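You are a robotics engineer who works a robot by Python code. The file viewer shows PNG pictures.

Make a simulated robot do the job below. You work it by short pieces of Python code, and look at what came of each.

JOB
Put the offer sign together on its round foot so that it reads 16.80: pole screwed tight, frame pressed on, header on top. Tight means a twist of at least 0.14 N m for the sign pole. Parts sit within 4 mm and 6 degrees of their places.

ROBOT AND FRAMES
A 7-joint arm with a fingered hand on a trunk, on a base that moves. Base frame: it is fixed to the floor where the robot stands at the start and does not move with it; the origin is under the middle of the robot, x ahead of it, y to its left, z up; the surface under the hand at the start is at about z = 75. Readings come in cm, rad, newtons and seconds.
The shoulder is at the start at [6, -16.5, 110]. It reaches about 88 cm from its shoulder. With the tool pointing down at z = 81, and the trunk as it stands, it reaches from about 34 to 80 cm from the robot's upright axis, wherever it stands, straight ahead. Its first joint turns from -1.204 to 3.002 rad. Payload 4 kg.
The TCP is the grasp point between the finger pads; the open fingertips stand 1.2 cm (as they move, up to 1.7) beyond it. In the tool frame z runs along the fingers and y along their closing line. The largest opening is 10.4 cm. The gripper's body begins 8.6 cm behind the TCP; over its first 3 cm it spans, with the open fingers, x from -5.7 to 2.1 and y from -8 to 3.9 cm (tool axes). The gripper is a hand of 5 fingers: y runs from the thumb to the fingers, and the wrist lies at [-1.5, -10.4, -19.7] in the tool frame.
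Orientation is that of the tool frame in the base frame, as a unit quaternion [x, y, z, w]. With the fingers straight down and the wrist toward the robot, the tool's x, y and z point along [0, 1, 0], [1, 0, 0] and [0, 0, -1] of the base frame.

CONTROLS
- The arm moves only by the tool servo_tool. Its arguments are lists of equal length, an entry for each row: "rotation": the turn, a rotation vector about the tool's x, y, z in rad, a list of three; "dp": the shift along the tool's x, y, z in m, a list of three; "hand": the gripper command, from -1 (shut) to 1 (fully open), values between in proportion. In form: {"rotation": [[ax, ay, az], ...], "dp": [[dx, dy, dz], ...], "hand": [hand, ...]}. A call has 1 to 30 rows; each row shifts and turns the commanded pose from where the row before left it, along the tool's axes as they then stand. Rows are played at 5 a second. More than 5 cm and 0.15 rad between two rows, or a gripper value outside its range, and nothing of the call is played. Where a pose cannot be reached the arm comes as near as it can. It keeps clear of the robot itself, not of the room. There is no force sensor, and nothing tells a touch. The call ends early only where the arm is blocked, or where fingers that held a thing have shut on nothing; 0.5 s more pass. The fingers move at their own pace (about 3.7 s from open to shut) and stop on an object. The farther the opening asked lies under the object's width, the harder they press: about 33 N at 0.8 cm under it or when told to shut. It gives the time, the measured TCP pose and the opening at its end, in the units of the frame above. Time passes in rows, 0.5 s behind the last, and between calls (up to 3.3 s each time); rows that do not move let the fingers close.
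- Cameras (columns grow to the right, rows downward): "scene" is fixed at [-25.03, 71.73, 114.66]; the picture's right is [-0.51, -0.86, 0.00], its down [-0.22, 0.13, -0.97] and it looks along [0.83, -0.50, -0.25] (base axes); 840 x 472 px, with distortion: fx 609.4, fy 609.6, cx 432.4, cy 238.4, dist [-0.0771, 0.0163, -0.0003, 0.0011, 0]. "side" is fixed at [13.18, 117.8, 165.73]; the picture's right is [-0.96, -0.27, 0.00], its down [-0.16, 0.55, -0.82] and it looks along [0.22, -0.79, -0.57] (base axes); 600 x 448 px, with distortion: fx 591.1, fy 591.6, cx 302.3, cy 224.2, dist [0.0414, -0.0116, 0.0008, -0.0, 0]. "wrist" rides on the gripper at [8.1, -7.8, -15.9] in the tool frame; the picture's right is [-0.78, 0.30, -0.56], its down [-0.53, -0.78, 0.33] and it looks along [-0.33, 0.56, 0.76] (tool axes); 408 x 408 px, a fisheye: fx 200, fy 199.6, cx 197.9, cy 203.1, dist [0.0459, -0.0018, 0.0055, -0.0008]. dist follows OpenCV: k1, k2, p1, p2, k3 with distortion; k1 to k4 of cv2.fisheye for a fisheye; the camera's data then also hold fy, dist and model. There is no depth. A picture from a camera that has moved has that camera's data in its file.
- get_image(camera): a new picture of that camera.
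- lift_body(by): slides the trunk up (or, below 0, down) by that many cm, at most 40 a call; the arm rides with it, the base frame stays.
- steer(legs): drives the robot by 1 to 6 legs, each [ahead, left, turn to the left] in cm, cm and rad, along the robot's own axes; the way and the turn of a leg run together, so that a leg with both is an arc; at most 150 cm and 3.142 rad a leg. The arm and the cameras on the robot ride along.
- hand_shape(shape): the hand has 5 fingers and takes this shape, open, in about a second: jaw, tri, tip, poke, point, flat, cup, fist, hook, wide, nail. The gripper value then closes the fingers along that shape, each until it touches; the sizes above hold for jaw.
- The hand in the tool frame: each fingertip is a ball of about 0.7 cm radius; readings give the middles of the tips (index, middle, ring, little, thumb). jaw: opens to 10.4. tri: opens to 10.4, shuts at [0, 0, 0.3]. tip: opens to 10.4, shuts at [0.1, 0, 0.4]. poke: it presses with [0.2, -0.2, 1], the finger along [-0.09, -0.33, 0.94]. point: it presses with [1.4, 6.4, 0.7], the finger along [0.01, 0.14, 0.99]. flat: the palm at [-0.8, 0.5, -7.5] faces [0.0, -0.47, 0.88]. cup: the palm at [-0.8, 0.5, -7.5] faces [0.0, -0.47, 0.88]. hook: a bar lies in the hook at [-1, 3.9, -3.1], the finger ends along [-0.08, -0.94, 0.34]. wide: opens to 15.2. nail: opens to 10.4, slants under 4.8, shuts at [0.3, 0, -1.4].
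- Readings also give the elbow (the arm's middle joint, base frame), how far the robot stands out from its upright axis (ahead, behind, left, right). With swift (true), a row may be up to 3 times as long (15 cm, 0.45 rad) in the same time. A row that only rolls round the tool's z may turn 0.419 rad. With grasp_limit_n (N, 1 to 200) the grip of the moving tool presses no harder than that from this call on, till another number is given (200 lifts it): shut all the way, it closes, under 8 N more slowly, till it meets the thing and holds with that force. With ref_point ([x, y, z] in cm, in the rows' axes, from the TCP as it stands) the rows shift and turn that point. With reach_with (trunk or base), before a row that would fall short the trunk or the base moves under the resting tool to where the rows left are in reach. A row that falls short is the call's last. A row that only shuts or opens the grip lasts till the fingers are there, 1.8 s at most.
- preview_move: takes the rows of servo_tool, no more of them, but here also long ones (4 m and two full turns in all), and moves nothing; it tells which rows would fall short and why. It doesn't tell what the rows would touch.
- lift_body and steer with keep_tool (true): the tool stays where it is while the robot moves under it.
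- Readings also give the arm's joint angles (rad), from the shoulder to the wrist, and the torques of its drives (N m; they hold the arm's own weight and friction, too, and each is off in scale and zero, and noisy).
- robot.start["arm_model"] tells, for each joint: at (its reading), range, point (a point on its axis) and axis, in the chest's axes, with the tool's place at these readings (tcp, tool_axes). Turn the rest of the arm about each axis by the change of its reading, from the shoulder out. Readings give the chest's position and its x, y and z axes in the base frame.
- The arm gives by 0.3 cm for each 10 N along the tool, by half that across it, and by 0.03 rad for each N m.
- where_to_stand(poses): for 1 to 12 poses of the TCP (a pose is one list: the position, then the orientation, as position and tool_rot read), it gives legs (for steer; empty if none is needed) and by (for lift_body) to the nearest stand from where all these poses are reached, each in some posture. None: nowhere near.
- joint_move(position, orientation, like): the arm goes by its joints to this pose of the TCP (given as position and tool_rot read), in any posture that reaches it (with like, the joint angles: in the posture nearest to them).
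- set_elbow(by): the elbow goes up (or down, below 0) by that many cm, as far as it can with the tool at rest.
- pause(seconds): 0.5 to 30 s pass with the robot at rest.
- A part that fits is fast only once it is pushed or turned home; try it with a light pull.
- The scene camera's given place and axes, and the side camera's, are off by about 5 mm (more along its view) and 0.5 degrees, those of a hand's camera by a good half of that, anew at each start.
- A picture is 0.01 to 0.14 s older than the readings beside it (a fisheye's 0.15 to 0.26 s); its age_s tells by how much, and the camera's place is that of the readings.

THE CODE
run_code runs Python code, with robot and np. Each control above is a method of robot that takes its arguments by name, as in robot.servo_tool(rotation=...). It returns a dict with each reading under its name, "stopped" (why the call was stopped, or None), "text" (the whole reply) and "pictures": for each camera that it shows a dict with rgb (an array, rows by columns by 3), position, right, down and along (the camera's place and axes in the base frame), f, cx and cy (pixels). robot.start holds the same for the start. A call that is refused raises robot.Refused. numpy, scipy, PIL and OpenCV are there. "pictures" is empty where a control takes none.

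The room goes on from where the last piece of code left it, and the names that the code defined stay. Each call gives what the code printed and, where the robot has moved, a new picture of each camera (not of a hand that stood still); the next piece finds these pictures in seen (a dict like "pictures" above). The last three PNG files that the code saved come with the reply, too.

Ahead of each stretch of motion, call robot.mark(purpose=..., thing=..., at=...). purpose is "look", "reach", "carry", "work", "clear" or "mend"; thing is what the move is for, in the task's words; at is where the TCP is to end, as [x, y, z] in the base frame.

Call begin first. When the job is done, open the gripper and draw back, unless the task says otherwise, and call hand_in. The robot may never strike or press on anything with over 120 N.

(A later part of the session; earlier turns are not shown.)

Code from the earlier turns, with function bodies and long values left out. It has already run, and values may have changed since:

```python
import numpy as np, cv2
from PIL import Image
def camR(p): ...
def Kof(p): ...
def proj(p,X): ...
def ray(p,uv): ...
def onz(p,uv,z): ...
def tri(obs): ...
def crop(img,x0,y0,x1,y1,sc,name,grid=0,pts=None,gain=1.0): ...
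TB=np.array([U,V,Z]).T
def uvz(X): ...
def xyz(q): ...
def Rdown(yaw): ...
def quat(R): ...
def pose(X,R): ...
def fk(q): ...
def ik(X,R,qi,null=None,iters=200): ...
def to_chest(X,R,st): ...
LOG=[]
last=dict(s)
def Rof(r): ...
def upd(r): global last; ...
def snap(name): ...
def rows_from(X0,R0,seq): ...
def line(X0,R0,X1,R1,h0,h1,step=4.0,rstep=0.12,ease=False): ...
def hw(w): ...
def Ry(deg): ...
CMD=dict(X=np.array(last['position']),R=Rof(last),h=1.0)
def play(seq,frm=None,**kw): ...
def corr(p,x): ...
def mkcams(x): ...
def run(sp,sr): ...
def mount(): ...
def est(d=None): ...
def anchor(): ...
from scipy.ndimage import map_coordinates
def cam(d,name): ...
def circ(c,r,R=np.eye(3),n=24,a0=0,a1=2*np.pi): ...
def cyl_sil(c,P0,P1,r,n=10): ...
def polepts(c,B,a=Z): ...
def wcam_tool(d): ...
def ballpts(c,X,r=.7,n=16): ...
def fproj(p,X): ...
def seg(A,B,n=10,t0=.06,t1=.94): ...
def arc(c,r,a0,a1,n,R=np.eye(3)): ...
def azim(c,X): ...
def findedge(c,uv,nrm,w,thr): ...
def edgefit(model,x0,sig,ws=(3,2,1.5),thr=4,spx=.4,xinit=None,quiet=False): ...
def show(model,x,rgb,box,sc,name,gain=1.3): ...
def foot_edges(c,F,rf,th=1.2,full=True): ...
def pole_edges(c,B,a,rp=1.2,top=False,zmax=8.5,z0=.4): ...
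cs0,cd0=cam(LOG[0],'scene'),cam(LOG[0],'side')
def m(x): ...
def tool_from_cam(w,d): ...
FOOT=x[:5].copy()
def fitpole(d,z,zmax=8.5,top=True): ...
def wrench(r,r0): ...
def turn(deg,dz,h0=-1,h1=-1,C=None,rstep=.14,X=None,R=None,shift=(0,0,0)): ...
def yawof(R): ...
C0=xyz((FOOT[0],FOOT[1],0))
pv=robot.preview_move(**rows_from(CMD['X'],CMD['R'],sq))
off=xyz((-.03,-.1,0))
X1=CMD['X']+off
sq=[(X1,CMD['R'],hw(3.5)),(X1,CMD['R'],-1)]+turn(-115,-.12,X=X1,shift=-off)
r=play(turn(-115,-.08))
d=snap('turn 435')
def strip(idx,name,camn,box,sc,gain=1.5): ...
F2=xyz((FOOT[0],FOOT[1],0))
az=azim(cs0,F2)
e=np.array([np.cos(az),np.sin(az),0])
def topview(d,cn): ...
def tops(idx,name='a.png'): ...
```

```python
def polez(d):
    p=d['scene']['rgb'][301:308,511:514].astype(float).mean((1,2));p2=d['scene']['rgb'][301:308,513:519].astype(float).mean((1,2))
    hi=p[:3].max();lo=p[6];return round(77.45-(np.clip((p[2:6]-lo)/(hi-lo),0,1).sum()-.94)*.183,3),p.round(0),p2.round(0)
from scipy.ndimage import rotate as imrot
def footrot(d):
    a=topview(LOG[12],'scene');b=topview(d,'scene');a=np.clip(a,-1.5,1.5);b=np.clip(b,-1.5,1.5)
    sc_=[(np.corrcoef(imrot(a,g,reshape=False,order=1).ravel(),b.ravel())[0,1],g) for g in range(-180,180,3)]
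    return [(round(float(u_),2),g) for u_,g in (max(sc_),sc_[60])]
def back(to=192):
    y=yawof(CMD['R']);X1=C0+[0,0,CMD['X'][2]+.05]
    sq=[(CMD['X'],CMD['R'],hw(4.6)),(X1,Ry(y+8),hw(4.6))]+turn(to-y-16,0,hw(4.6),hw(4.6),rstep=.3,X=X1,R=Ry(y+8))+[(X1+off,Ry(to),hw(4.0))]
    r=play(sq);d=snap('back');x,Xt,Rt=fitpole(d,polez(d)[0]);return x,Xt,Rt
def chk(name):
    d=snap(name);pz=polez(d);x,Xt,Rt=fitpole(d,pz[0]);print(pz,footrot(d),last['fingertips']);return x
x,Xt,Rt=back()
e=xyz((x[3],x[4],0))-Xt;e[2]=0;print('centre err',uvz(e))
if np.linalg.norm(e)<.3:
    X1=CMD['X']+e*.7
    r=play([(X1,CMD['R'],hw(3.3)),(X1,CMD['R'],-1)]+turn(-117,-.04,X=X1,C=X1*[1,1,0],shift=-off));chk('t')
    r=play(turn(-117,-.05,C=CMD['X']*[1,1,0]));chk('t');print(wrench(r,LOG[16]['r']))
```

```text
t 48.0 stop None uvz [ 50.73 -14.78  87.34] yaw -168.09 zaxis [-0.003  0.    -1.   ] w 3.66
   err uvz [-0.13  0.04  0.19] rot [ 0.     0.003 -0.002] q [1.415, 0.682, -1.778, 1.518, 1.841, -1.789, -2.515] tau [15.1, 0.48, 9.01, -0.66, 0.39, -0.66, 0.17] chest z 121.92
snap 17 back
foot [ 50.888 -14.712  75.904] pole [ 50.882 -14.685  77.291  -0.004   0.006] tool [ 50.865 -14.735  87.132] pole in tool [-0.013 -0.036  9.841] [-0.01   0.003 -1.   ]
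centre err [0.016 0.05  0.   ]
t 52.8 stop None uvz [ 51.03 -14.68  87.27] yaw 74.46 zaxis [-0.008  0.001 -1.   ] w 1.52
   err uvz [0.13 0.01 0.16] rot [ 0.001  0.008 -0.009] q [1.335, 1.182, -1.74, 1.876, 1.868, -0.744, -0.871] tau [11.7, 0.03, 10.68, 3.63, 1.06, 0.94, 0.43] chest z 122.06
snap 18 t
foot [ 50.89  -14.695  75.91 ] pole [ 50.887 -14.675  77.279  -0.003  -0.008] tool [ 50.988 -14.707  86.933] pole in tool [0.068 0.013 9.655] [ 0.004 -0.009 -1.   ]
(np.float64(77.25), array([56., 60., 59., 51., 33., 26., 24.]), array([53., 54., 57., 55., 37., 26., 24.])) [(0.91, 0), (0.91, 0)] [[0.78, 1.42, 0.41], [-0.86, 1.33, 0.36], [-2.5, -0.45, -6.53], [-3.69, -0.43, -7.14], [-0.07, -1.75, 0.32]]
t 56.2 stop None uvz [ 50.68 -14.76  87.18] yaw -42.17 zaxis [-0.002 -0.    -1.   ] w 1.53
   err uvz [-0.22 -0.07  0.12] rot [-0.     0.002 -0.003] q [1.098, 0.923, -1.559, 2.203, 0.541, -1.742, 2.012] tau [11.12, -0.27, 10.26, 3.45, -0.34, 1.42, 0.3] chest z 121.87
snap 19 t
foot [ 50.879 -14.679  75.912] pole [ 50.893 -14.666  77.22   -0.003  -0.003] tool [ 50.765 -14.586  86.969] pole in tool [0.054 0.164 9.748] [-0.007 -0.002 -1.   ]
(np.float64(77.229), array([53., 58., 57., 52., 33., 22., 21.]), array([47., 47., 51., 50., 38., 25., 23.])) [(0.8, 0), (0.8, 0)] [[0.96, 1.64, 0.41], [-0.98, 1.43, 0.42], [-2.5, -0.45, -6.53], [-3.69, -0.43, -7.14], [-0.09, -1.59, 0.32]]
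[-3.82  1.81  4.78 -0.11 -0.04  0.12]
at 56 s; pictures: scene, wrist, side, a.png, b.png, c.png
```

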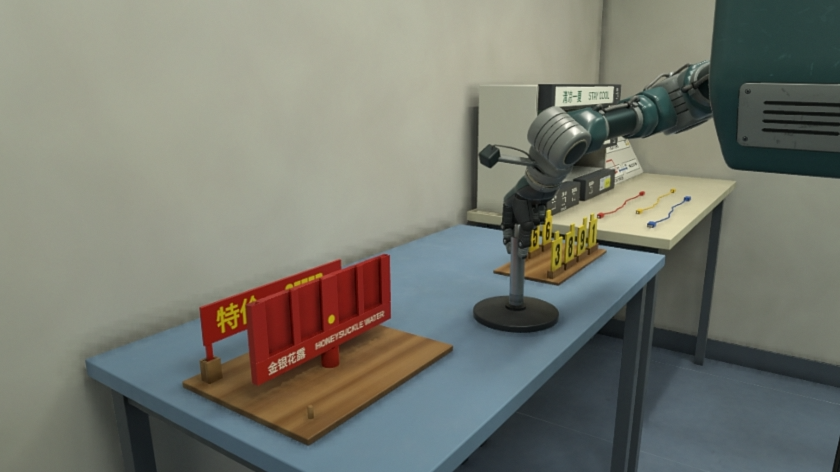

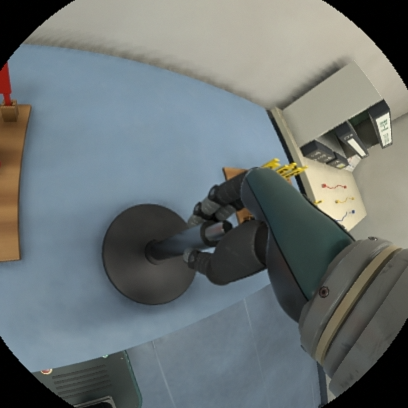

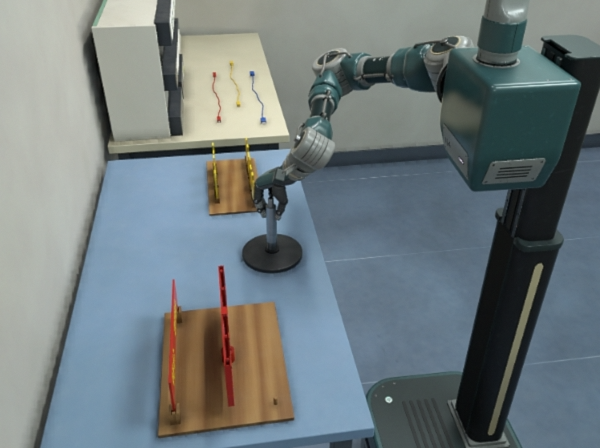

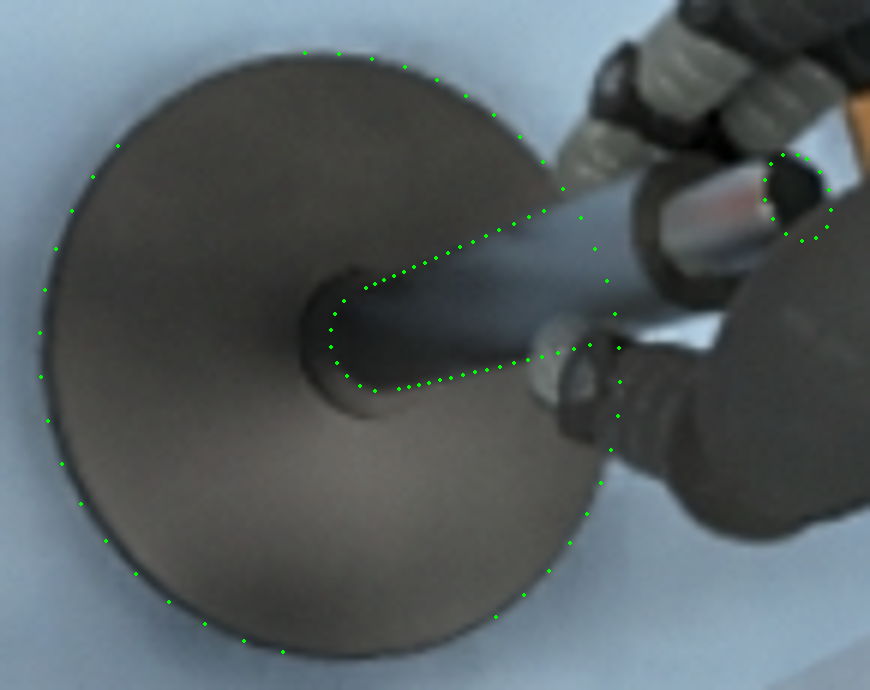

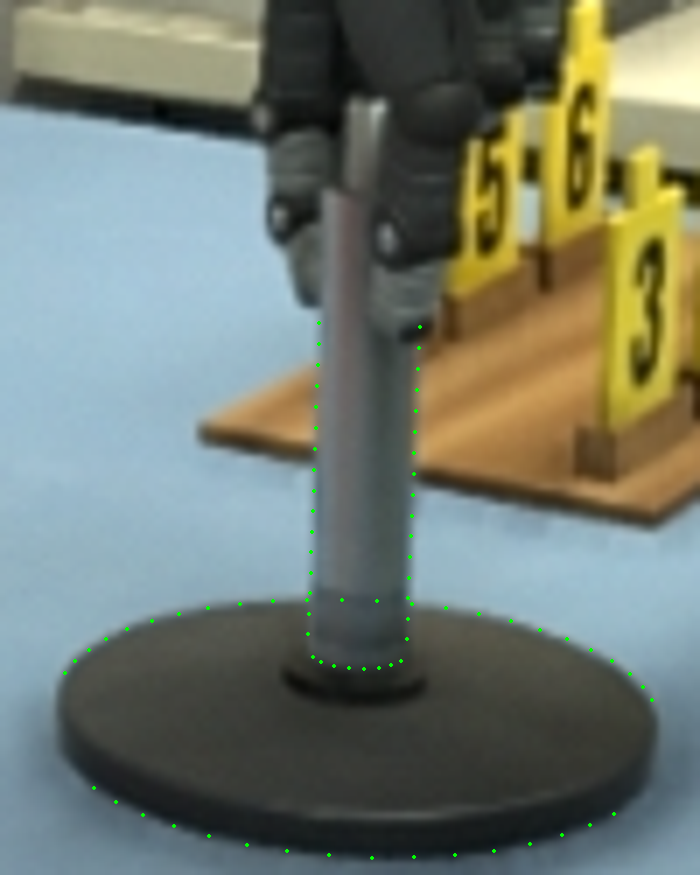

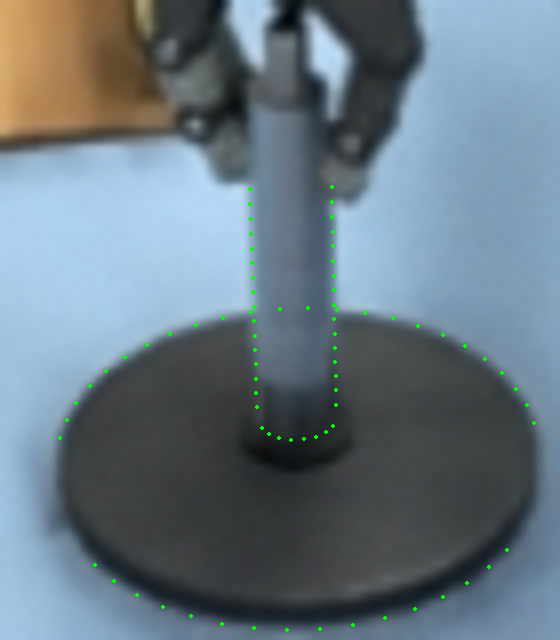

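```python
def toprow(d):
    p=d['scene']['rgb'][220:230,515:518].astype(float).mean((1,2));lo=p[:2].mean();hi=p[-3:].mean()
    p2=d['scene']['rgb'][232:243,512:514].astype(float).mean((1,2))
    return round(229.5-np.clip((p-lo)/(hi-lo),0,1).sum(),2),p.round(0),p2.round(0)
def stroke(z=87.1):
    global C0
    y=yawof(CMD['R']);X1=C0+[0,0,z];to=192
    sq=[(CMD['X'],CMD['R'],hw(4.6)),(X1,Ry(y+8),hw(4.6))]+turn(to-y-16,0,hw(4.6),hw(4.6),rstep=.3,X=X1,R=Ry(y+8),C=C0)+[(X1+off*.6,Ry(to),hw(4.0))]
    r=play(sq);d=snap('back');x,Xt,Rt=fitpole(d,polez(d)[0])
    e=xyz((x[3],x[4],0))-Xt;e[2]=0;print('centre err',uvz(e));assert np.linalg.norm(e)<.3
    return CMD['X']+e*.7
C0=xyz((50.89,-14.70,0))
X1=stroke()
r=play([(X1,CMD['R'],hw(3.3)),(X1,CMD['R'],-1)]+turn(-117,-.1,X=X1,C=X1*[1,1,0],shift=-off*.6));chk('t')
if abs(footrot(LOG[-1])[0][1])<5:
    r=play(turn(-117,-.1,C=CMD['X']*[1,1,0]));chk('t');print(wrench(r,LOG[16]['r']))
for i in (13,16,19,22): print(toprow(LOG[i]))
```

```text
t 61.0 stop None uvz [ 50.88 -14.53  87.42] yaw -167.99 zaxis [-0.004 -0.008 -1.   ] w 3.84
   err uvz [0.01 0.23 0.32] rot [-0.008  0.004  0.   ] q [1.47, 0.661, -1.861, 1.515, 1.881, -1.749, -2.524] tau [16.08, 0.34, 8.8, -1.18, 0.32, -0.57, 0.16] chest z 121.88
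snap 20 back
foot [ 50.891 -14.706  75.905] pole [ 50.888 -14.683  77.21   -0.005   0.007] tool [ 50.943 -14.46   87.114] pole in tool [0.168 0.06  9.906] [-0.004  0.008 -1.   ]
centre err [-0.056 -0.223  0.   ]
t 65.9 stop None uvz [ 50.89 -14.81  87.38] yaw 74.69 zaxis [-0.004  0.001 -1.   ] w 1.59
   err uvz [0.04 0.05 0.38] rot [ 0.001  0.004 -0.005] q [1.471, 1.182, -1.899, 1.885, 1.929, -0.698, -0.902] tau [9.79, 1.07, 8.66, 1.4, 0.39, 0.17, 0.23] chest z 121.65
snap 21 t
foot [ 50.881 -14.664  75.92 ] pole [ 50.879 -14.64   77.183  -0.003  -0.008] tool [ 50.817 -14.701  86.929] pole in tool [-0.076  0.069  9.746] [ 0.004 -0.008 -1.   ]
(np.float64(77.183), array([54., 57., 58., 55., 40., 28., 26.]), array([51., 51., 55., 54., 47., 31., 28.])) [(0.92, 0), (0.92, 0)] [[0.87, 1.36, 0.49], [-0.98, 1.35, 0.34], [-2.49, -0.41, -6.54], [-3.66, -0.5, -7.09], [0.0, -1.73, 0.25]]
t 69.4 stop None uvz [ 50.79 -14.79  87.12] yaw -42.26 zaxis [ 0.002  0.    -1.   ] w 1.58
   err uvz [-0.06  0.07  0.22] rot [ 0.    -0.002 -0.004] q [1.19, 0.923, -1.672, 2.201, 0.567, -1.702, 2.066] tau [9.83, 1.35, 7.8, 1.65, -0.05, 0.25, 0.18] chest z 122.04
snap 22 t
foot [ 50.878 -14.657  75.92 ] pole [ 50.891 -14.686  77.12   -0.005   0.   ] tool [ 50.839 -14.531  86.948] pole in tool [-0.084  0.121  9.829] [-0.003 -0.001 -1.   ]
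(np.float64(77.141), array([51., 53., 56., 54., 42., 27., 24.]), array([47., 47., 51., 49., 46., 30., 27.])) [(0.82, 0), (0.82, 0)] [[0.87, 1.36, 0.49], [-0.94, 1.54, 0.35], [-2.49, -0.41, -6.54], [-3.66, -0.5, -7.09], [0.0, -1.73, 0.25]]
[-4.54 -1.46  0.39 -0.67 -0.13 -0.15]
(np.float64(222.72), array([15., 17., 24., 63., 92., 89., 88., 86., 86., 82.]), array([31., 24., 34., 40., 66., 91., 91., 89., 90., 89., 89.]))
(np.float64(223.12), array([17., 25., 19., 42., 83., 86., 85., 82., 78., 78.]), array([36., 36., 36., 32., 50., 83., 91., 90., 89., 88., 88.]))
(np.float64(223.64), array([22., 18., 16., 30., 63., 91., 87., 85., 82., 81.]), array([34., 35., 36., 37., 44., 69., 90., 88., 88., 88., 86.]))
(np.float64(223.88), array([24., 19., 18., 27., 55., 89., 91., 86., 84., 79.]), array([38., 36., 34., 38., 34., 52., 82., 88., 88., 87., 87.]))
at 69 s; pictures: scene, wrist, side, a.png, b.png, c.png
```

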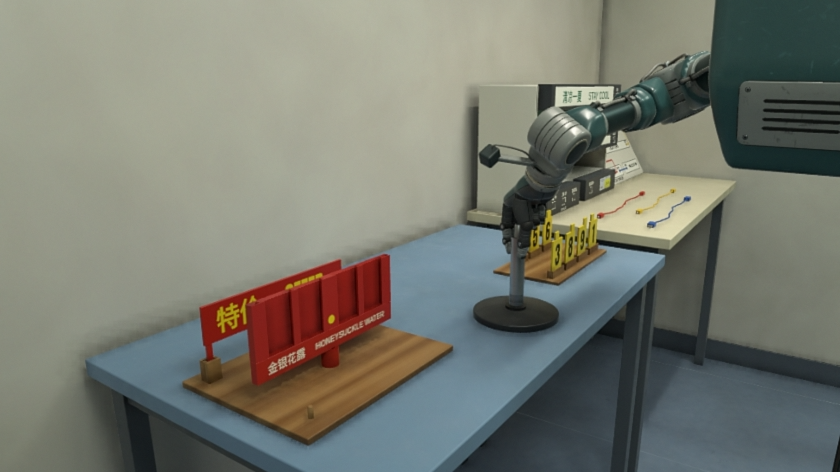

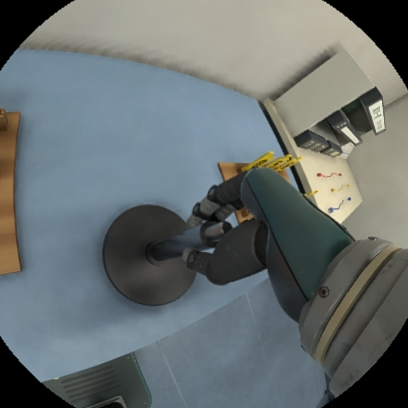

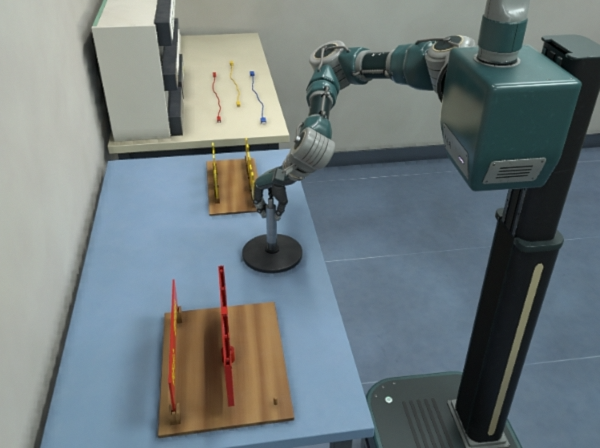

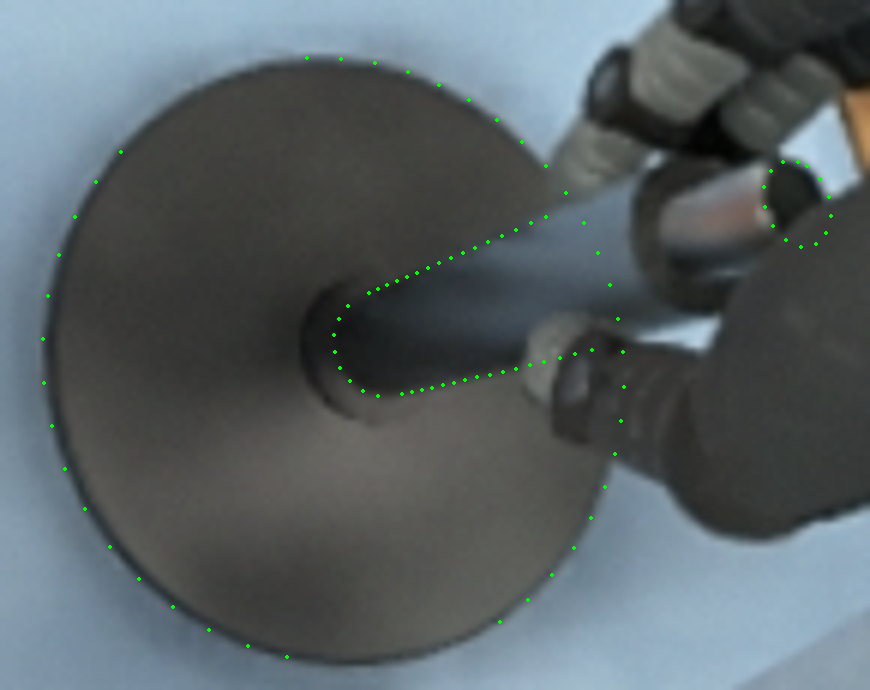

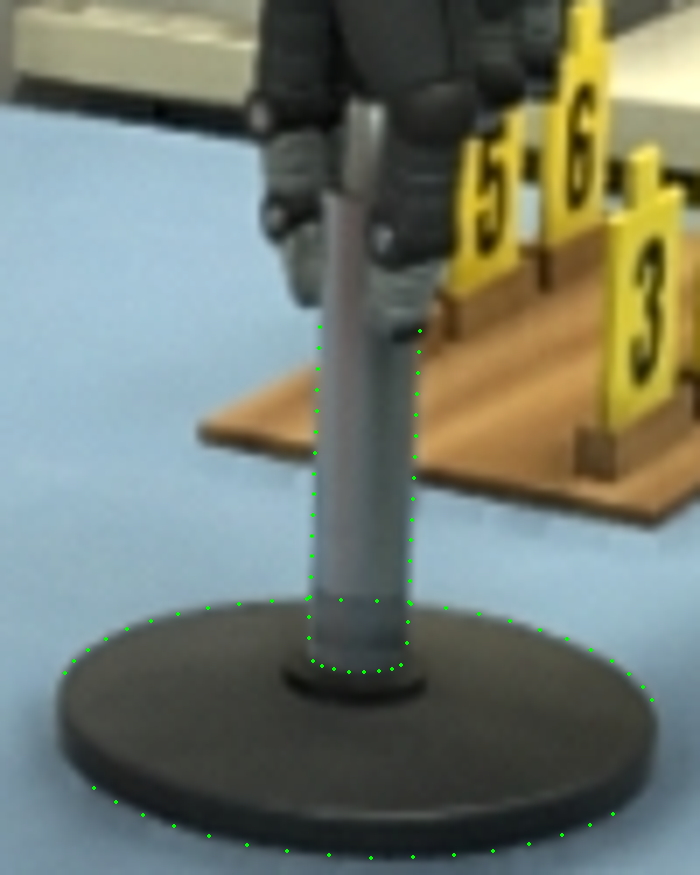

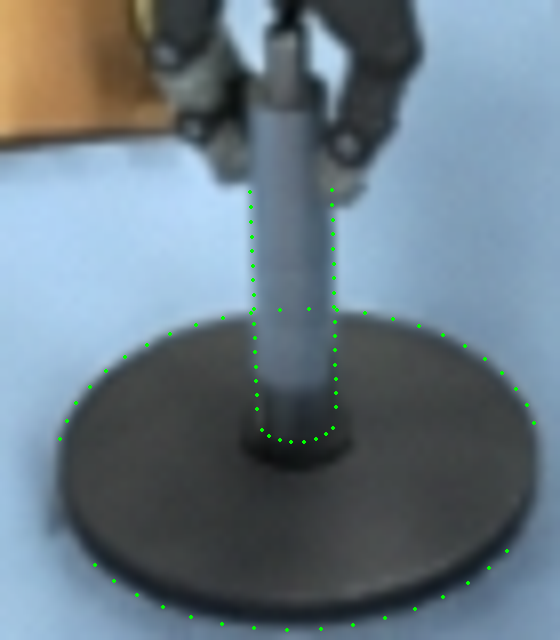

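```python
C0=xyz((50.88,-14.76,0))
X1=stroke(87.0)
r=play([(X1,CMD['R'],hw(3.3)),(X1,CMD['R'],-1)]+turn(-117,-.08,X=X1,C=X1*[1,1,0],shift=-off*.6));chk('t')
if abs(footrot(LOG[-1])[0][1])<5:
    r=play(turn(-117,-.08,C=CMD['X']*[1,1,0]));chk('t');print(wrench(r,LOG[22]['r']))
for i in (13,16,19,22,-1): print(toprow(LOG[i]))
```

```text
t 74.3 stop None uvz [ 50.81 -14.72  87.09] yaw -168.24 zaxis [-0.008 -0.003 -1.   ] w 3.46
   err uvz [-0.06  0.1   0.09] rot [-0.003  0.007 -0.004] q [1.484, 0.656, -1.895, 1.51, 1.901, -1.726, -2.534] tau [15.5, 0.24, 8.87, -1.24, 0.37, -0.54, 0.19] chest z 122.05
snap 23 back
foot [ 50.881 -14.706  75.906] pole [ 50.861 -14.66   77.116  -0.001   0.005] tool [ 50.86  -14.599  86.899] pole in tool [ 0.054 -0.067  9.782] [-0.005  0.008 -1.   ]
centre err [ 0.001 -0.061  0.   ]
t 79.1 stop None uvz [ 50.81 -14.74  87.03] yaw 74.69 zaxis [ 0.001  0.002 -1.   ] w 1.4
   err uvz [-0.07  0.07  0.11] rot [ 0.002 -0.001 -0.005] q [1.466, 1.178, -1.906, 1.883, 1.929, -0.684, -0.908] tau [9.68, 1.07, 8.41, 1.31, 0.4, -0.01, 0.19] chest z 121.85
snap 24 t
foot [ 50.869 -14.652  75.924] pole [ 50.873 -14.631  77.083  -0.002  -0.007] tool [ 50.83  -14.657  86.737] pole in tool [-0.033  0.022  9.654] [-0.001 -0.006 -1.   ]
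(np.float64(77.105), array([53., 54., 57., 56., 49., 31., 26.]), array([52., 49., 51., 54., 51., 35., 29.])) [(0.91, 0), (0.91, 0)] [[0.94, 1.36, 0.46], [-0.87, 1.42, 0.39], [-2.56, -0.5, -6.53], [-3.71, -0.58, -7.13], [-0.1, -1.83, 0.37]]
t 82.5 stop None uvz [ 50.79 -14.84  87.07] yaw -42.33 zaxis [-0.002 -0.    -1.   ] w 1.44
   err uvz [-0.09 -0.04  0.23] rot [-0.     0.002 -0.006] q [1.206, 0.922, -1.693, 2.196, 0.572, -1.695, 2.073] tau [10.28, 0.88, 7.74, 1.47, -0.02, 0.26, 0.11] chest z 122.02
snap 25 t
foot [ 50.876 -14.66   75.917] pole [ 50.901 -14.679  77.005  -0.007  -0.007] tool [ 50.836 -14.68   86.76 ] pole in tool [0.062 0.044 9.754] [-0.011 -0.    -1.   ]
(np.float64(77.057), array([51., 51., 53., 53., 49., 32., 25.]), array([47., 44., 45., 48., 46., 37., 29.])) [(0.79, 0), (0.79, 0)] [[0.94, 1.36, 0.46], [-0.93, 1.31, 0.38], [-2.56, -0.5, -6.53], [-3.71, -0.58, -7.13], [0.14, -1.71, 0.34]]
[ 0.77  0.8   0.2  -0.16  0.21 -0.06]
(np.float64(222.72), array([15., 17., 24., 63., 92., 89., 88., 86., 86., 82.]), array([31., 24., 34., 40., 66., 91., 91., 89., 90., 89., 89.]))
(np.float64(223.12), array([17., 25., 19., 42., 83., 86., 85., 82., 78., 78.]), array([36., 36., 36., 32., 50., 83., 91., 90., 89., 88., 88.]))
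(np.float64(223.64), array([22., 18., 16., 30., 63., 91., 87., 85., 82., 81.]), array([34., 35., 36., 37., 44., 69., 90., 88., 88., 88., 86.]))
(np.float64(223.88), array([24., 19., 18., 27., 55., 89., 91., 86., 84., 79.]), array([38., 36., 34., 38., 34., 52., 82., 88., 88., 87., 87.]))
(np.float64(224.69), array([26., 23., 19., 16., 31., 69., 91., 89., 85., 84.]), array([31., 34., 33., 33., 37., 43., 70., 87., 86., 86., 86.]))
at 83 s; pictures: scene, wrist, side, a.png, b.png, c.png
```

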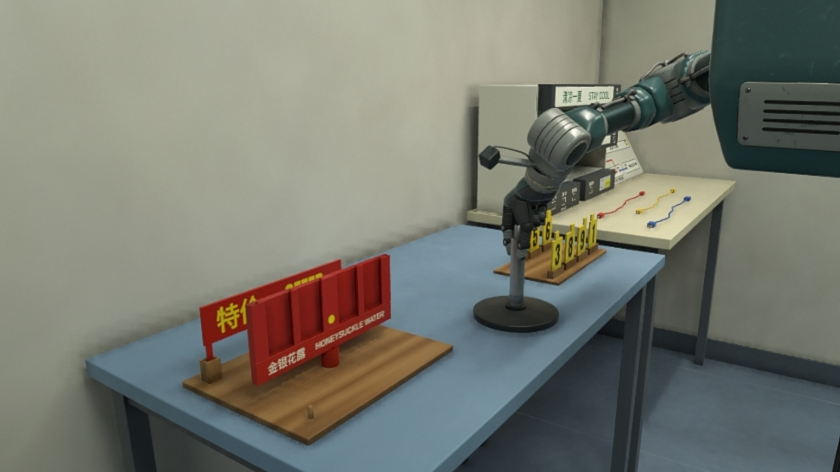

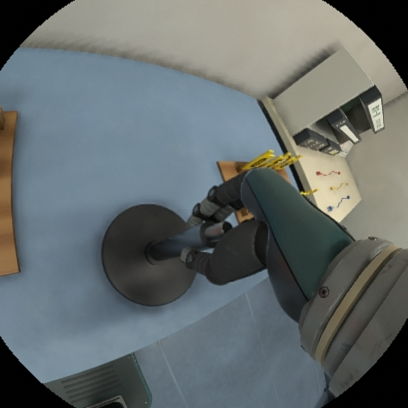

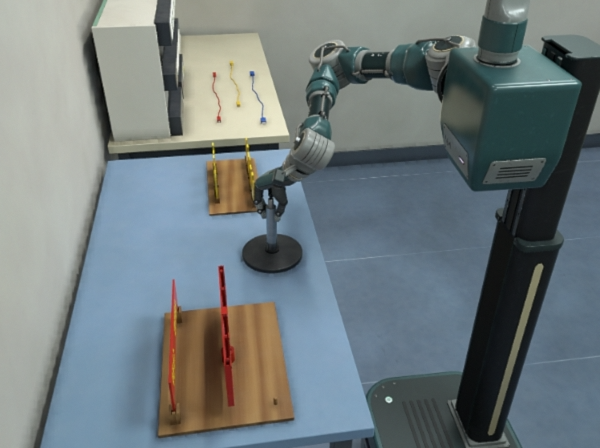

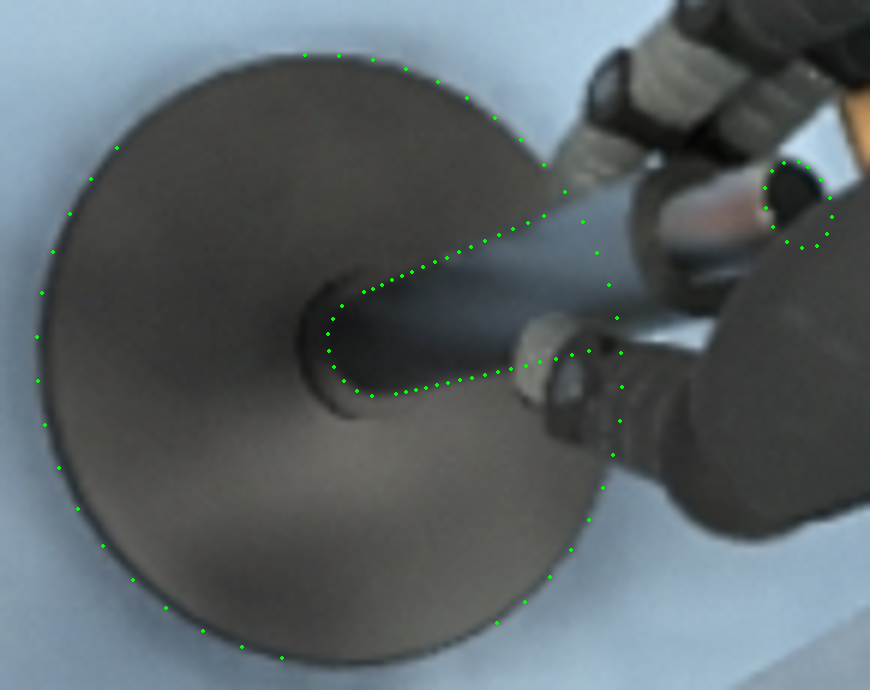

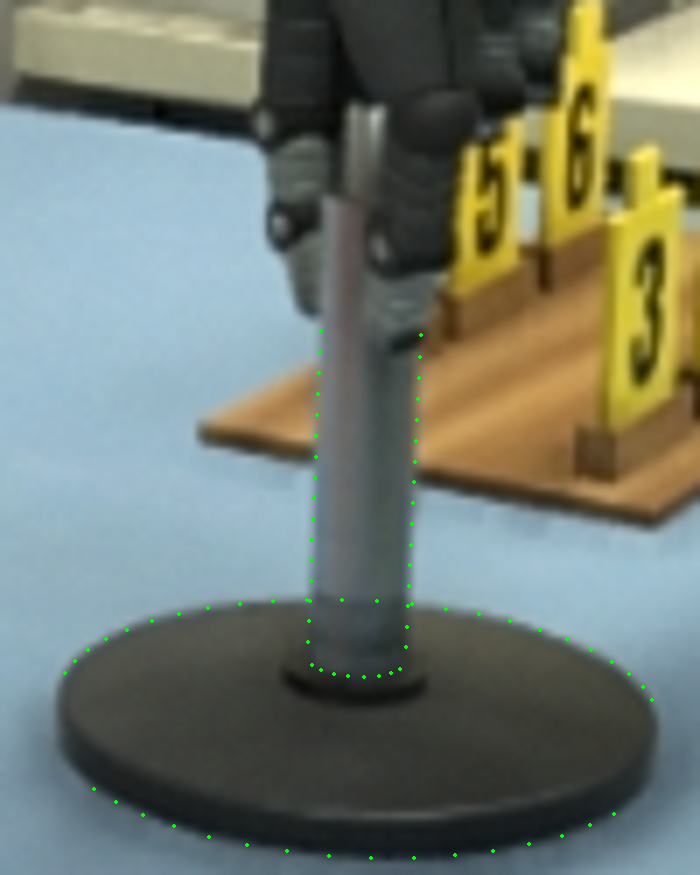

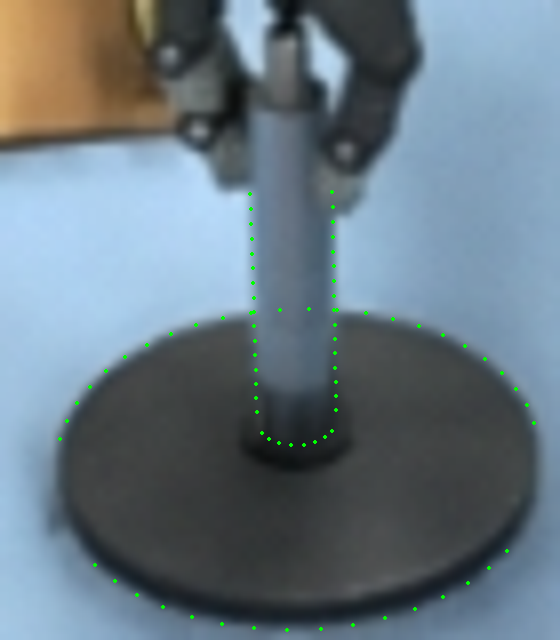

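```python
C0=xyz((50.89,-14.77,0))
X1=stroke(86.95)
pre=[(X1,CMD['R'],hw(3.3)),(X1,CMD['R'],-1)]
for k in range(5):
    Xs=X1 if k==0 else CMD['X']
    r=play((pre if k==0 else [])+turn(-47,-.03,X=Xs,C=Xs*[1,1,0],shift=-off*.25));chk('t')
    if abs(footrot(LOG[-1])[0][1])>=5: break
print(toprow(LOG[-1]))
```

```text
t 87.5 stop None uvz [ 50.82 -14.85  87.09] yaw -168.19 zaxis [-0.006 -0.002 -1.   ] w 4.02
   err uvz [-0.05 -0.02  0.14] rot [-0.002  0.006 -0.003] q [1.506, 0.656, -1.932, 1.51, 1.915, -1.705, -2.548] tau [15.82, 0.09, 8.99, -1.39, 0.36, -0.52, 0.16] chest z 122.04
snap 26 back
foot [ 50.883 -14.69   75.908] pole [ 50.866 -14.655  76.999  -0.001   0.   ] tool [ 50.91  -14.787  86.75 ] pole in tool [-0.136 -0.034  9.751] [-0.001  0.006 -1.   ]
centre err [-0.043  0.132  0.   ]
t 90.8 stop None uvz [ 50.71 -14.56  87.03] yaw 144.69 zaxis [-0.001 -0.004 -1.   ] w 1.51
   err uvz [-0.14  0.15  0.11] rot [-0.004  0.001 -0.005] q [1.468, 0.833, -1.871, 1.517, 2.14, -1.422, -2.002] tau [14.72, 0.73, 10.03, -1.22, 0.29, 0.32, -0.08] chest z 122.01
snap 27 t
foot [ 50.877 -14.693  75.905] pole [ 50.877 -14.657  76.94   -0.002  -0.002] tool [ 50.778 -14.611  86.605] pole in tool [-0.067 -0.062  9.665] [ 0.008 -0.004 -1.   ]
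(np.float64(77.028), array([52., 51., 53., 54., 50., 36., 26.]), array([54., 51., 50., 52., 50., 41., 31.])) [(0.85, 0), (0.85, 0)] [[0.83, 1.28, 0.37], [-0.89, 1.21, 0.4], [-2.52, -0.54, -6.53], [-3.77, -0.54, -7.19], [-0.01, -1.87, 0.33]]
t 92.5 stop None uvz [ 50.75 -14.56  86.88] yaw 97.92 zaxis [-0.008  0.001 -1.   ] w 1.4
   err uvz [-0.11  0.13 -0.01] rot [ 0.001  0.008 -0.001] q [1.464, 1.072, -1.878, 1.73, 2.14, -0.949, -1.377] tau [11.6, 1.55, 9.05, 0.01, 0.31, -0.23, 0.14] chest z 121.67
snap 28 t
foot [ 50.866 -14.706  75.9  ] pole [ 50.855 -14.626  76.778  -0.      0.001] tool [ 50.77  -14.574  86.566] pole in tool [-0.135 -0.07   9.788] [ 0.006  0.002 -1.   ]
(np.float64(77.034), array([52., 49., 51., 52., 50., 34., 26.]), array([55., 50., 51., 53., 51., 44., 33.])) [(0.86, 0), (0.86, 0)] [[1.07, 1.15, 0.44], [-1.0, 1.24, 0.38], [-2.52, -0.54, -6.53], [-3.77, -0.54, -7.19], [-0.09, -1.96, 0.26]]
t 94.2 stop None uvz [ 50.8  -14.61  86.91] yaw 51.04 zaxis [-0.001  0.003 -1.   ] w 1.4
   err uvz [-0.07  0.05  0.05] rot [0.003 0.001 0.001] q [1.597, 1.218, -2.1, 2.032, 1.388, -0.471, -0.075] tau [9.06, 0.44, 8.31, 1.55, 0.2, 0.21, 0.25] chest z 121.91
snap 29 t
foot [ 50.856 -14.664  75.915] pole [ 50.881 -14.662  76.84   -0.002  -0.002] tool [ 50.817 -14.551  86.57 ] pole in tool [-0.141 -0.104  9.73 ] [ 0.002  0.003 -1.   ]
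(np.float64(77.042), array([57., 53., 55., 57., 53., 37., 24.]), array([53., 48., 48., 51., 49., 43., 31.])) [(0.87, 0), (0.87, 0)] [[0.86, 1.2, 0.39], [-1.0, 1.24, 0.38], [-2.52, -0.54, -6.53], [-3.77, -0.54, -7.19], [-0.02, -1.78, 0.36]]
t 96.0 stop None uvz [ 50.91 -14.78  86.97] yaw 3.55 zaxis [ 0.001 -0.002 -1.   ] w 1.27
   err uvz [ 0.03 -0.15  0.14] rot [-0.002 -0.001 -0.008] q [1.358, 1.168, -1.888, 2.239, 0.487, -1.009, 1.382] tau [8.68, 0.83, 8.02, 2.89, -0.09, 0.51, 0.2] chest z 121.97
snap 30 t
foot [ 50.854 -14.662  75.916] pole [ 50.889 -14.682  76.718  -0.001  -0.007] tool [ 50.874 -14.576  86.582] pole in tool [-0.094 -0.043  9.864] [-0.008  0.004 -1.   ]
(np.float64(76.987), array([53., 51., 53., 54., 52., 41., 27.]), array([50., 46., 47., 49., 46., 43., 33.])) [(0.83, 0), (0.83, 0)] [[0.94, 1.35, 0.43], [-1.01, 1.33, 0.4], [-2.52, -0.54, -6.53], [-3.77, -0.54, -7.19], [0.03, -1.88, 0.38]]
t 97.6 stop None uvz [ 50.73 -14.84  86.98] yaw -42.99 zaxis [ 0.007 -0.003 -1.   ] w 1.26
   err uvz [-0.15 -0.23  0.18] rot [-0.003 -0.007  0.   ] q [1.25, 0.911, -1.747, 2.196, 0.585, -1.688, 2.115] tau [10.27, -0.16, 8.0, 3.61, 0.12, 0.52, 0.07] chest z 121.99
snap 31 t
foot [ 50.884 -14.659  75.911] pole [ 50.911 -14.724  76.729  -0.006  -0.001] tool [ 50.923 -14.67   86.551] pole in tool [-0.048 -0.031  9.822] [-0.005  0.002 -1.   ]
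(np.float64(76.991), array([50., 49., 50., 51., 48., 40., 28.]), array([47., 44., 44., 47., 44., 42., 32.])) [(0.76, 0), (0.76, 0)] [[0.94, 1.35, 0.43], [-0.78, 1.29, 0.53], [-2.52, -0.54, -6.53], [-3.77, -0.54, -7.19], [0.03, -1.88, 0.38]]
(np.float64(225.51), array([29., 26., 21., 19., 16., 36., 78., 88., 86., 82.]), array([29., 32., 32., 29., 26., 31., 54., 82., 88., 88., 86.]))
at 98 s; pictures: scene, wrist, side, a.png, b.png, c.png
```

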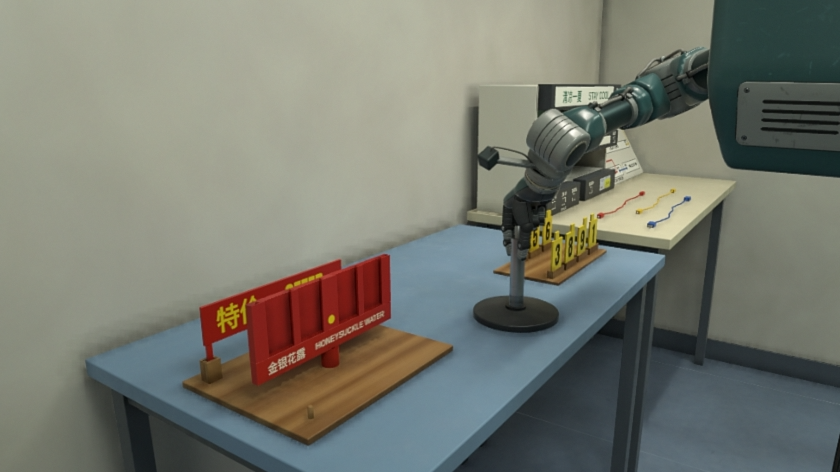

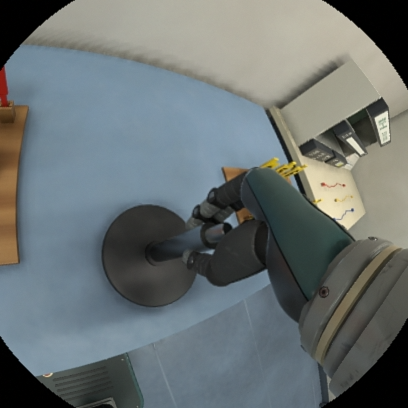

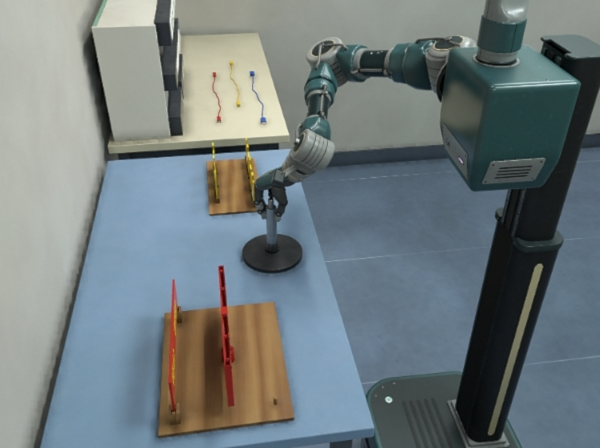

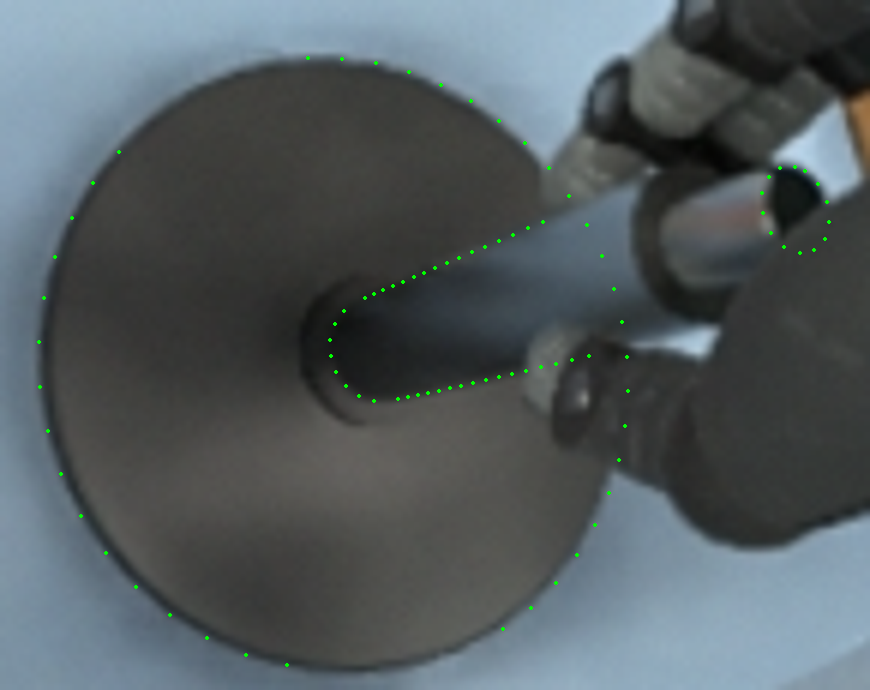

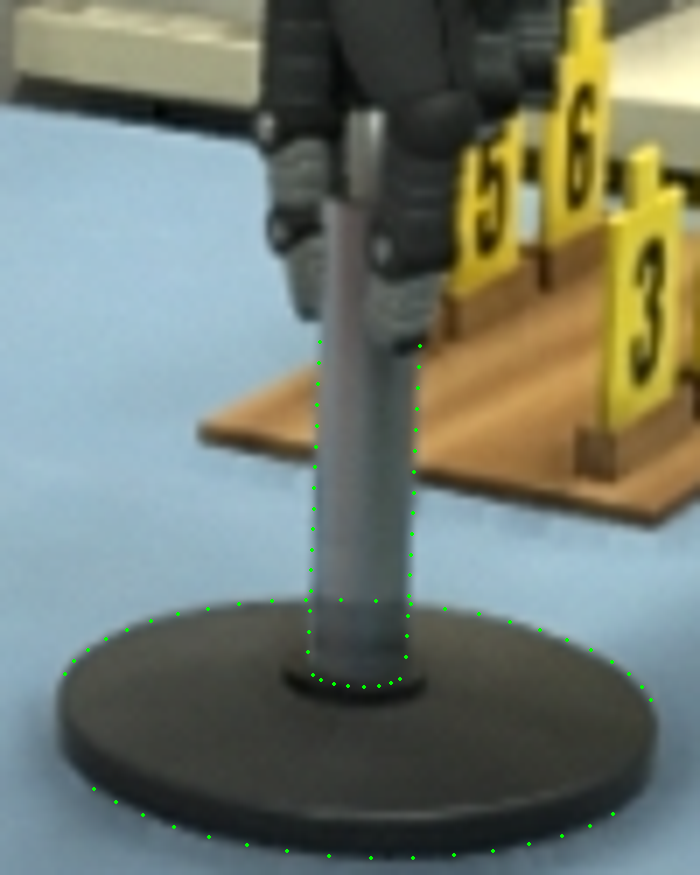

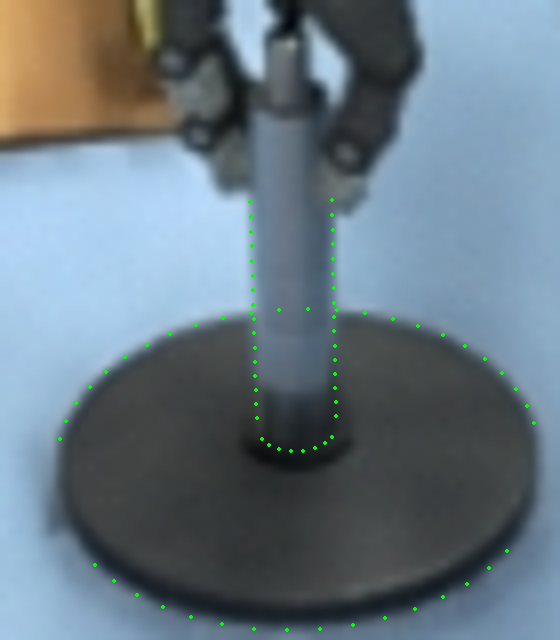

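```python
C0=xyz((50.88,-14.70,0))
X1=stroke(86.9)
pre=[(X1,CMD['R'],hw(3.3)),(X1,CMD['R'],-1)]
for k in range(5):
    Xs=X1 if k==0 else CMD['X']
    r=play((pre if k==0 else [])+turn(-32,-.05 if k<2 else -.02,X=Xs,C=Xs*[1,1,0]));chk('t')
    if abs(footrot(LOG[-1])[0][1])>=5: break
tops([12,31]+list(range(33,len(LOG))),'c.png')
```

```text
t 102.7 stop None uvz [ 50.56 -14.96  86.97] yaw -168.09 zaxis [-0.006 -0.005 -1.   ] w 3.83
   err uvz [-0.3  -0.2   0.07] rot [-0.005  0.006 -0.002] q [1.497, 0.658, -1.92, 1.513, 1.906, -1.712, -2.541] tau [15.1, 0.29, 8.91, -1.32, 0.27, -0.51, 0.08] chest z 121.92
snap 32 back
foot [ 50.882 -14.686  75.908] pole [ 50.803 -14.592  76.698   0.01   -0.008] tool [ 50.795 -14.812  86.704] pole in tool [-0.255 -0.077 10.006] [ 0.014 -0.006 -1.   ]
centre err [0.008 0.219 0.   ]
t 105.6 stop None uvz [ 50.63 -14.66  86.86] yaw 160.18 zaxis [-0.006 -0.007 -1.   ] w 1.66
   err uvz [-0.23 -0.05  0.01] rot [-0.007  0.006  0.003] q [1.464, 0.761, -1.876, 1.48, 2.077, -1.545, -2.185] tau [17.09, 1.16, 10.62, -1.36, 0.2, -0.18, 0.05] chest z 122.1
snap 33 t
foot [ 50.889 -14.703  75.896] pole [ 50.847 -14.641  76.745  -0.      0.006] tool [ 50.785 -14.735  86.47 ] pole in tool [-0.18  -0.061  9.723] [ 0.002  0.006 -1.   ]
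(np.float64(77.053), array([53., 48., 49., 51., 48., 41., 28.]), array([54., 50., 50., 51., 49., 45., 30.])) [(0.88, 0), (0.88, 0)] [[1.03, 1.31, 0.33], [-0.95, 1.33, 0.3], [-2.55, -0.52, -6.49], [-3.75, -0.63, -6.97], [-0.03, -1.91, 0.18]]
t 107.0 stop None uvz [ 50.61 -14.66  86.83] yaw 127.92 zaxis [-0.006  0.001 -1.   ] w 1.73
   err uvz [-0.26 -0.05  0.03] rot [ 0.001  0.006 -0.001] q [1.438, 0.918, -1.843, 1.567, 2.166, -1.276, -1.803] tau [14.62, 0.68, 11.6, -0.21, 0.67, 0.35, 0.14] chest z 122.04
snap 34 t
foot [ 50.861 -14.695  75.903] pole [ 50.845 -14.647  76.728   0.002   0.004] tool [ 50.696 -14.73   86.417] pole in tool [-0.179 -0.046  9.69 ] [-0.003  0.004 -1.   ]
(np.float64(76.98), array([52., 49., 51., 53., 50., 43., 30.]), array([52., 49., 46., 49., 49., 45., 35.])) [(0.84, 0), (0.84, 0)] [[0.86, 1.24, 0.27], [-0.92, 1.28, 0.25], [-2.49, -0.47, -6.57], [-3.75, -0.63, -6.97], [-0.27, -1.76, 0.25]]
t 108.3 stop None uvz [ 50.58 -14.65  86.85] yaw 96.25 zaxis [-0.008  0.003 -1.   ] w 1.72
   err uvz [-0.28 -0.04  0.07] rot [0.003 0.008 0.004] q [1.468, 1.079, -1.899, 1.738, 2.142, -0.915, -1.367] tau [14.09, 1.0, 13.32, -1.13, 0.69, 0.83, 0.21] chest z 121.91
snap 35 t
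foot [ 50.851 -14.676  75.911] pole [ 50.813 -14.585  76.747   0.007  -0.001] tool [ 50.572 -14.654  86.458] pole in tool [-0.274 -0.004  9.711] [-0.004  0.003 -1.   ]
(np.float64(77.013), array([51., 48., 49., 50., 48., 42., 30.]), array([54., 50., 48., 50., 50., 47., 34.])) [(0.87, 0), (0.87, 0)] [[0.92, 1.25, 0.31], [-1.03, 1.35, 0.41], [-2.49, -0.47, -6.57], [-3.75, -0.63, -6.97], [-0.38, -1.78, 0.17]]
t 109.6 stop None uvz [ 50.56 -14.36  86.96] yaw 64.02 zaxis [-0.007  0.003 -1.   ] w 1.49
   err uvz [-0.31  0.25  0.2 ] rot [0.003 0.007 0.   ] q [1.548, 1.192, -2.035, 1.95, 1.763, -0.543, -0.602] tau [12.69, 2.66, 11.63, -4.21, -0.77, 1.05, -0.14] chest z 122.06
snap 36 t
foot [ 50.806 -14.802  75.979] pole [ 50.941 -14.808  76.772  -0.007  -0.003] tool [ 50.547 -14.321  86.62 ] pole in tool [-0.652 -0.231  9.844] [ 0.014 -0.009 -1.   ]
(np.float64(77.04), array([52., 51., 54., 51., 46., 38., 21.]), array([53., 51., 52., 51., 49., 43., 28.])) [(0.77, 0), (0.77, 0)] [[0.76, 0.55, 0.19], [-0.97, 1.14, 0.35], [-2.49, -0.47, -6.57], [-3.75, -0.63, -6.97], [1.22, -0.46, -0.21]]
t 111.2 stop None uvz [ 50.77 -14.17  86.96] yaw 32.05 zaxis [ 0.001  0.004 -1.   ] w 0.39
   err uvz [-0.1   0.44  0.22] rot [ 0.004 -0.001  0.001] q [1.452, 1.237, -1.965, 2.142, 0.817, -0.606, 0.684] tau [10.02, 3.78, 9.64, -3.36, -0.71, -0.82, -0.15] chest z 122.06
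snap 37 t
foot [ 50.552 -15.394  75.864] pole [ 50.466 -14.904  76.825  -0.004  -0.013] tool [ 50.547 -14.438  87.14 ] pole in tool [-0.385 -0.355 10.312] [-0.005 -0.007 -1.   ]
(np.float64(77.115), array([54., 53., 52., 49., 41., 26., 15.]), array([57., 55., 56., 56., 50., 36., 22.])) [(0.57, -9), (0.36, 0)] [[0.69, 0.3, 0.34], [-0.85, 0.82, 0.48], [-2.49, -0.47, -6.57], [-3.75, -0.63, -6.97], [1.09, -0.54, -0.01]]
[np.float64(1.0), np.float64(0.78), np.float64(0.89), np.float64(0.84), np.float64(0.87), np.float64(0.79), np.float64(0.41)]
[np.float64(1.0), np.float64(0.54), np.float64(0.8), np.float64(0.67), np.float64(0.78), np.float64(0.81), np.float64(0.46)]
at 111 s; pictures: scene, wrist, side, a.png, b.png
```

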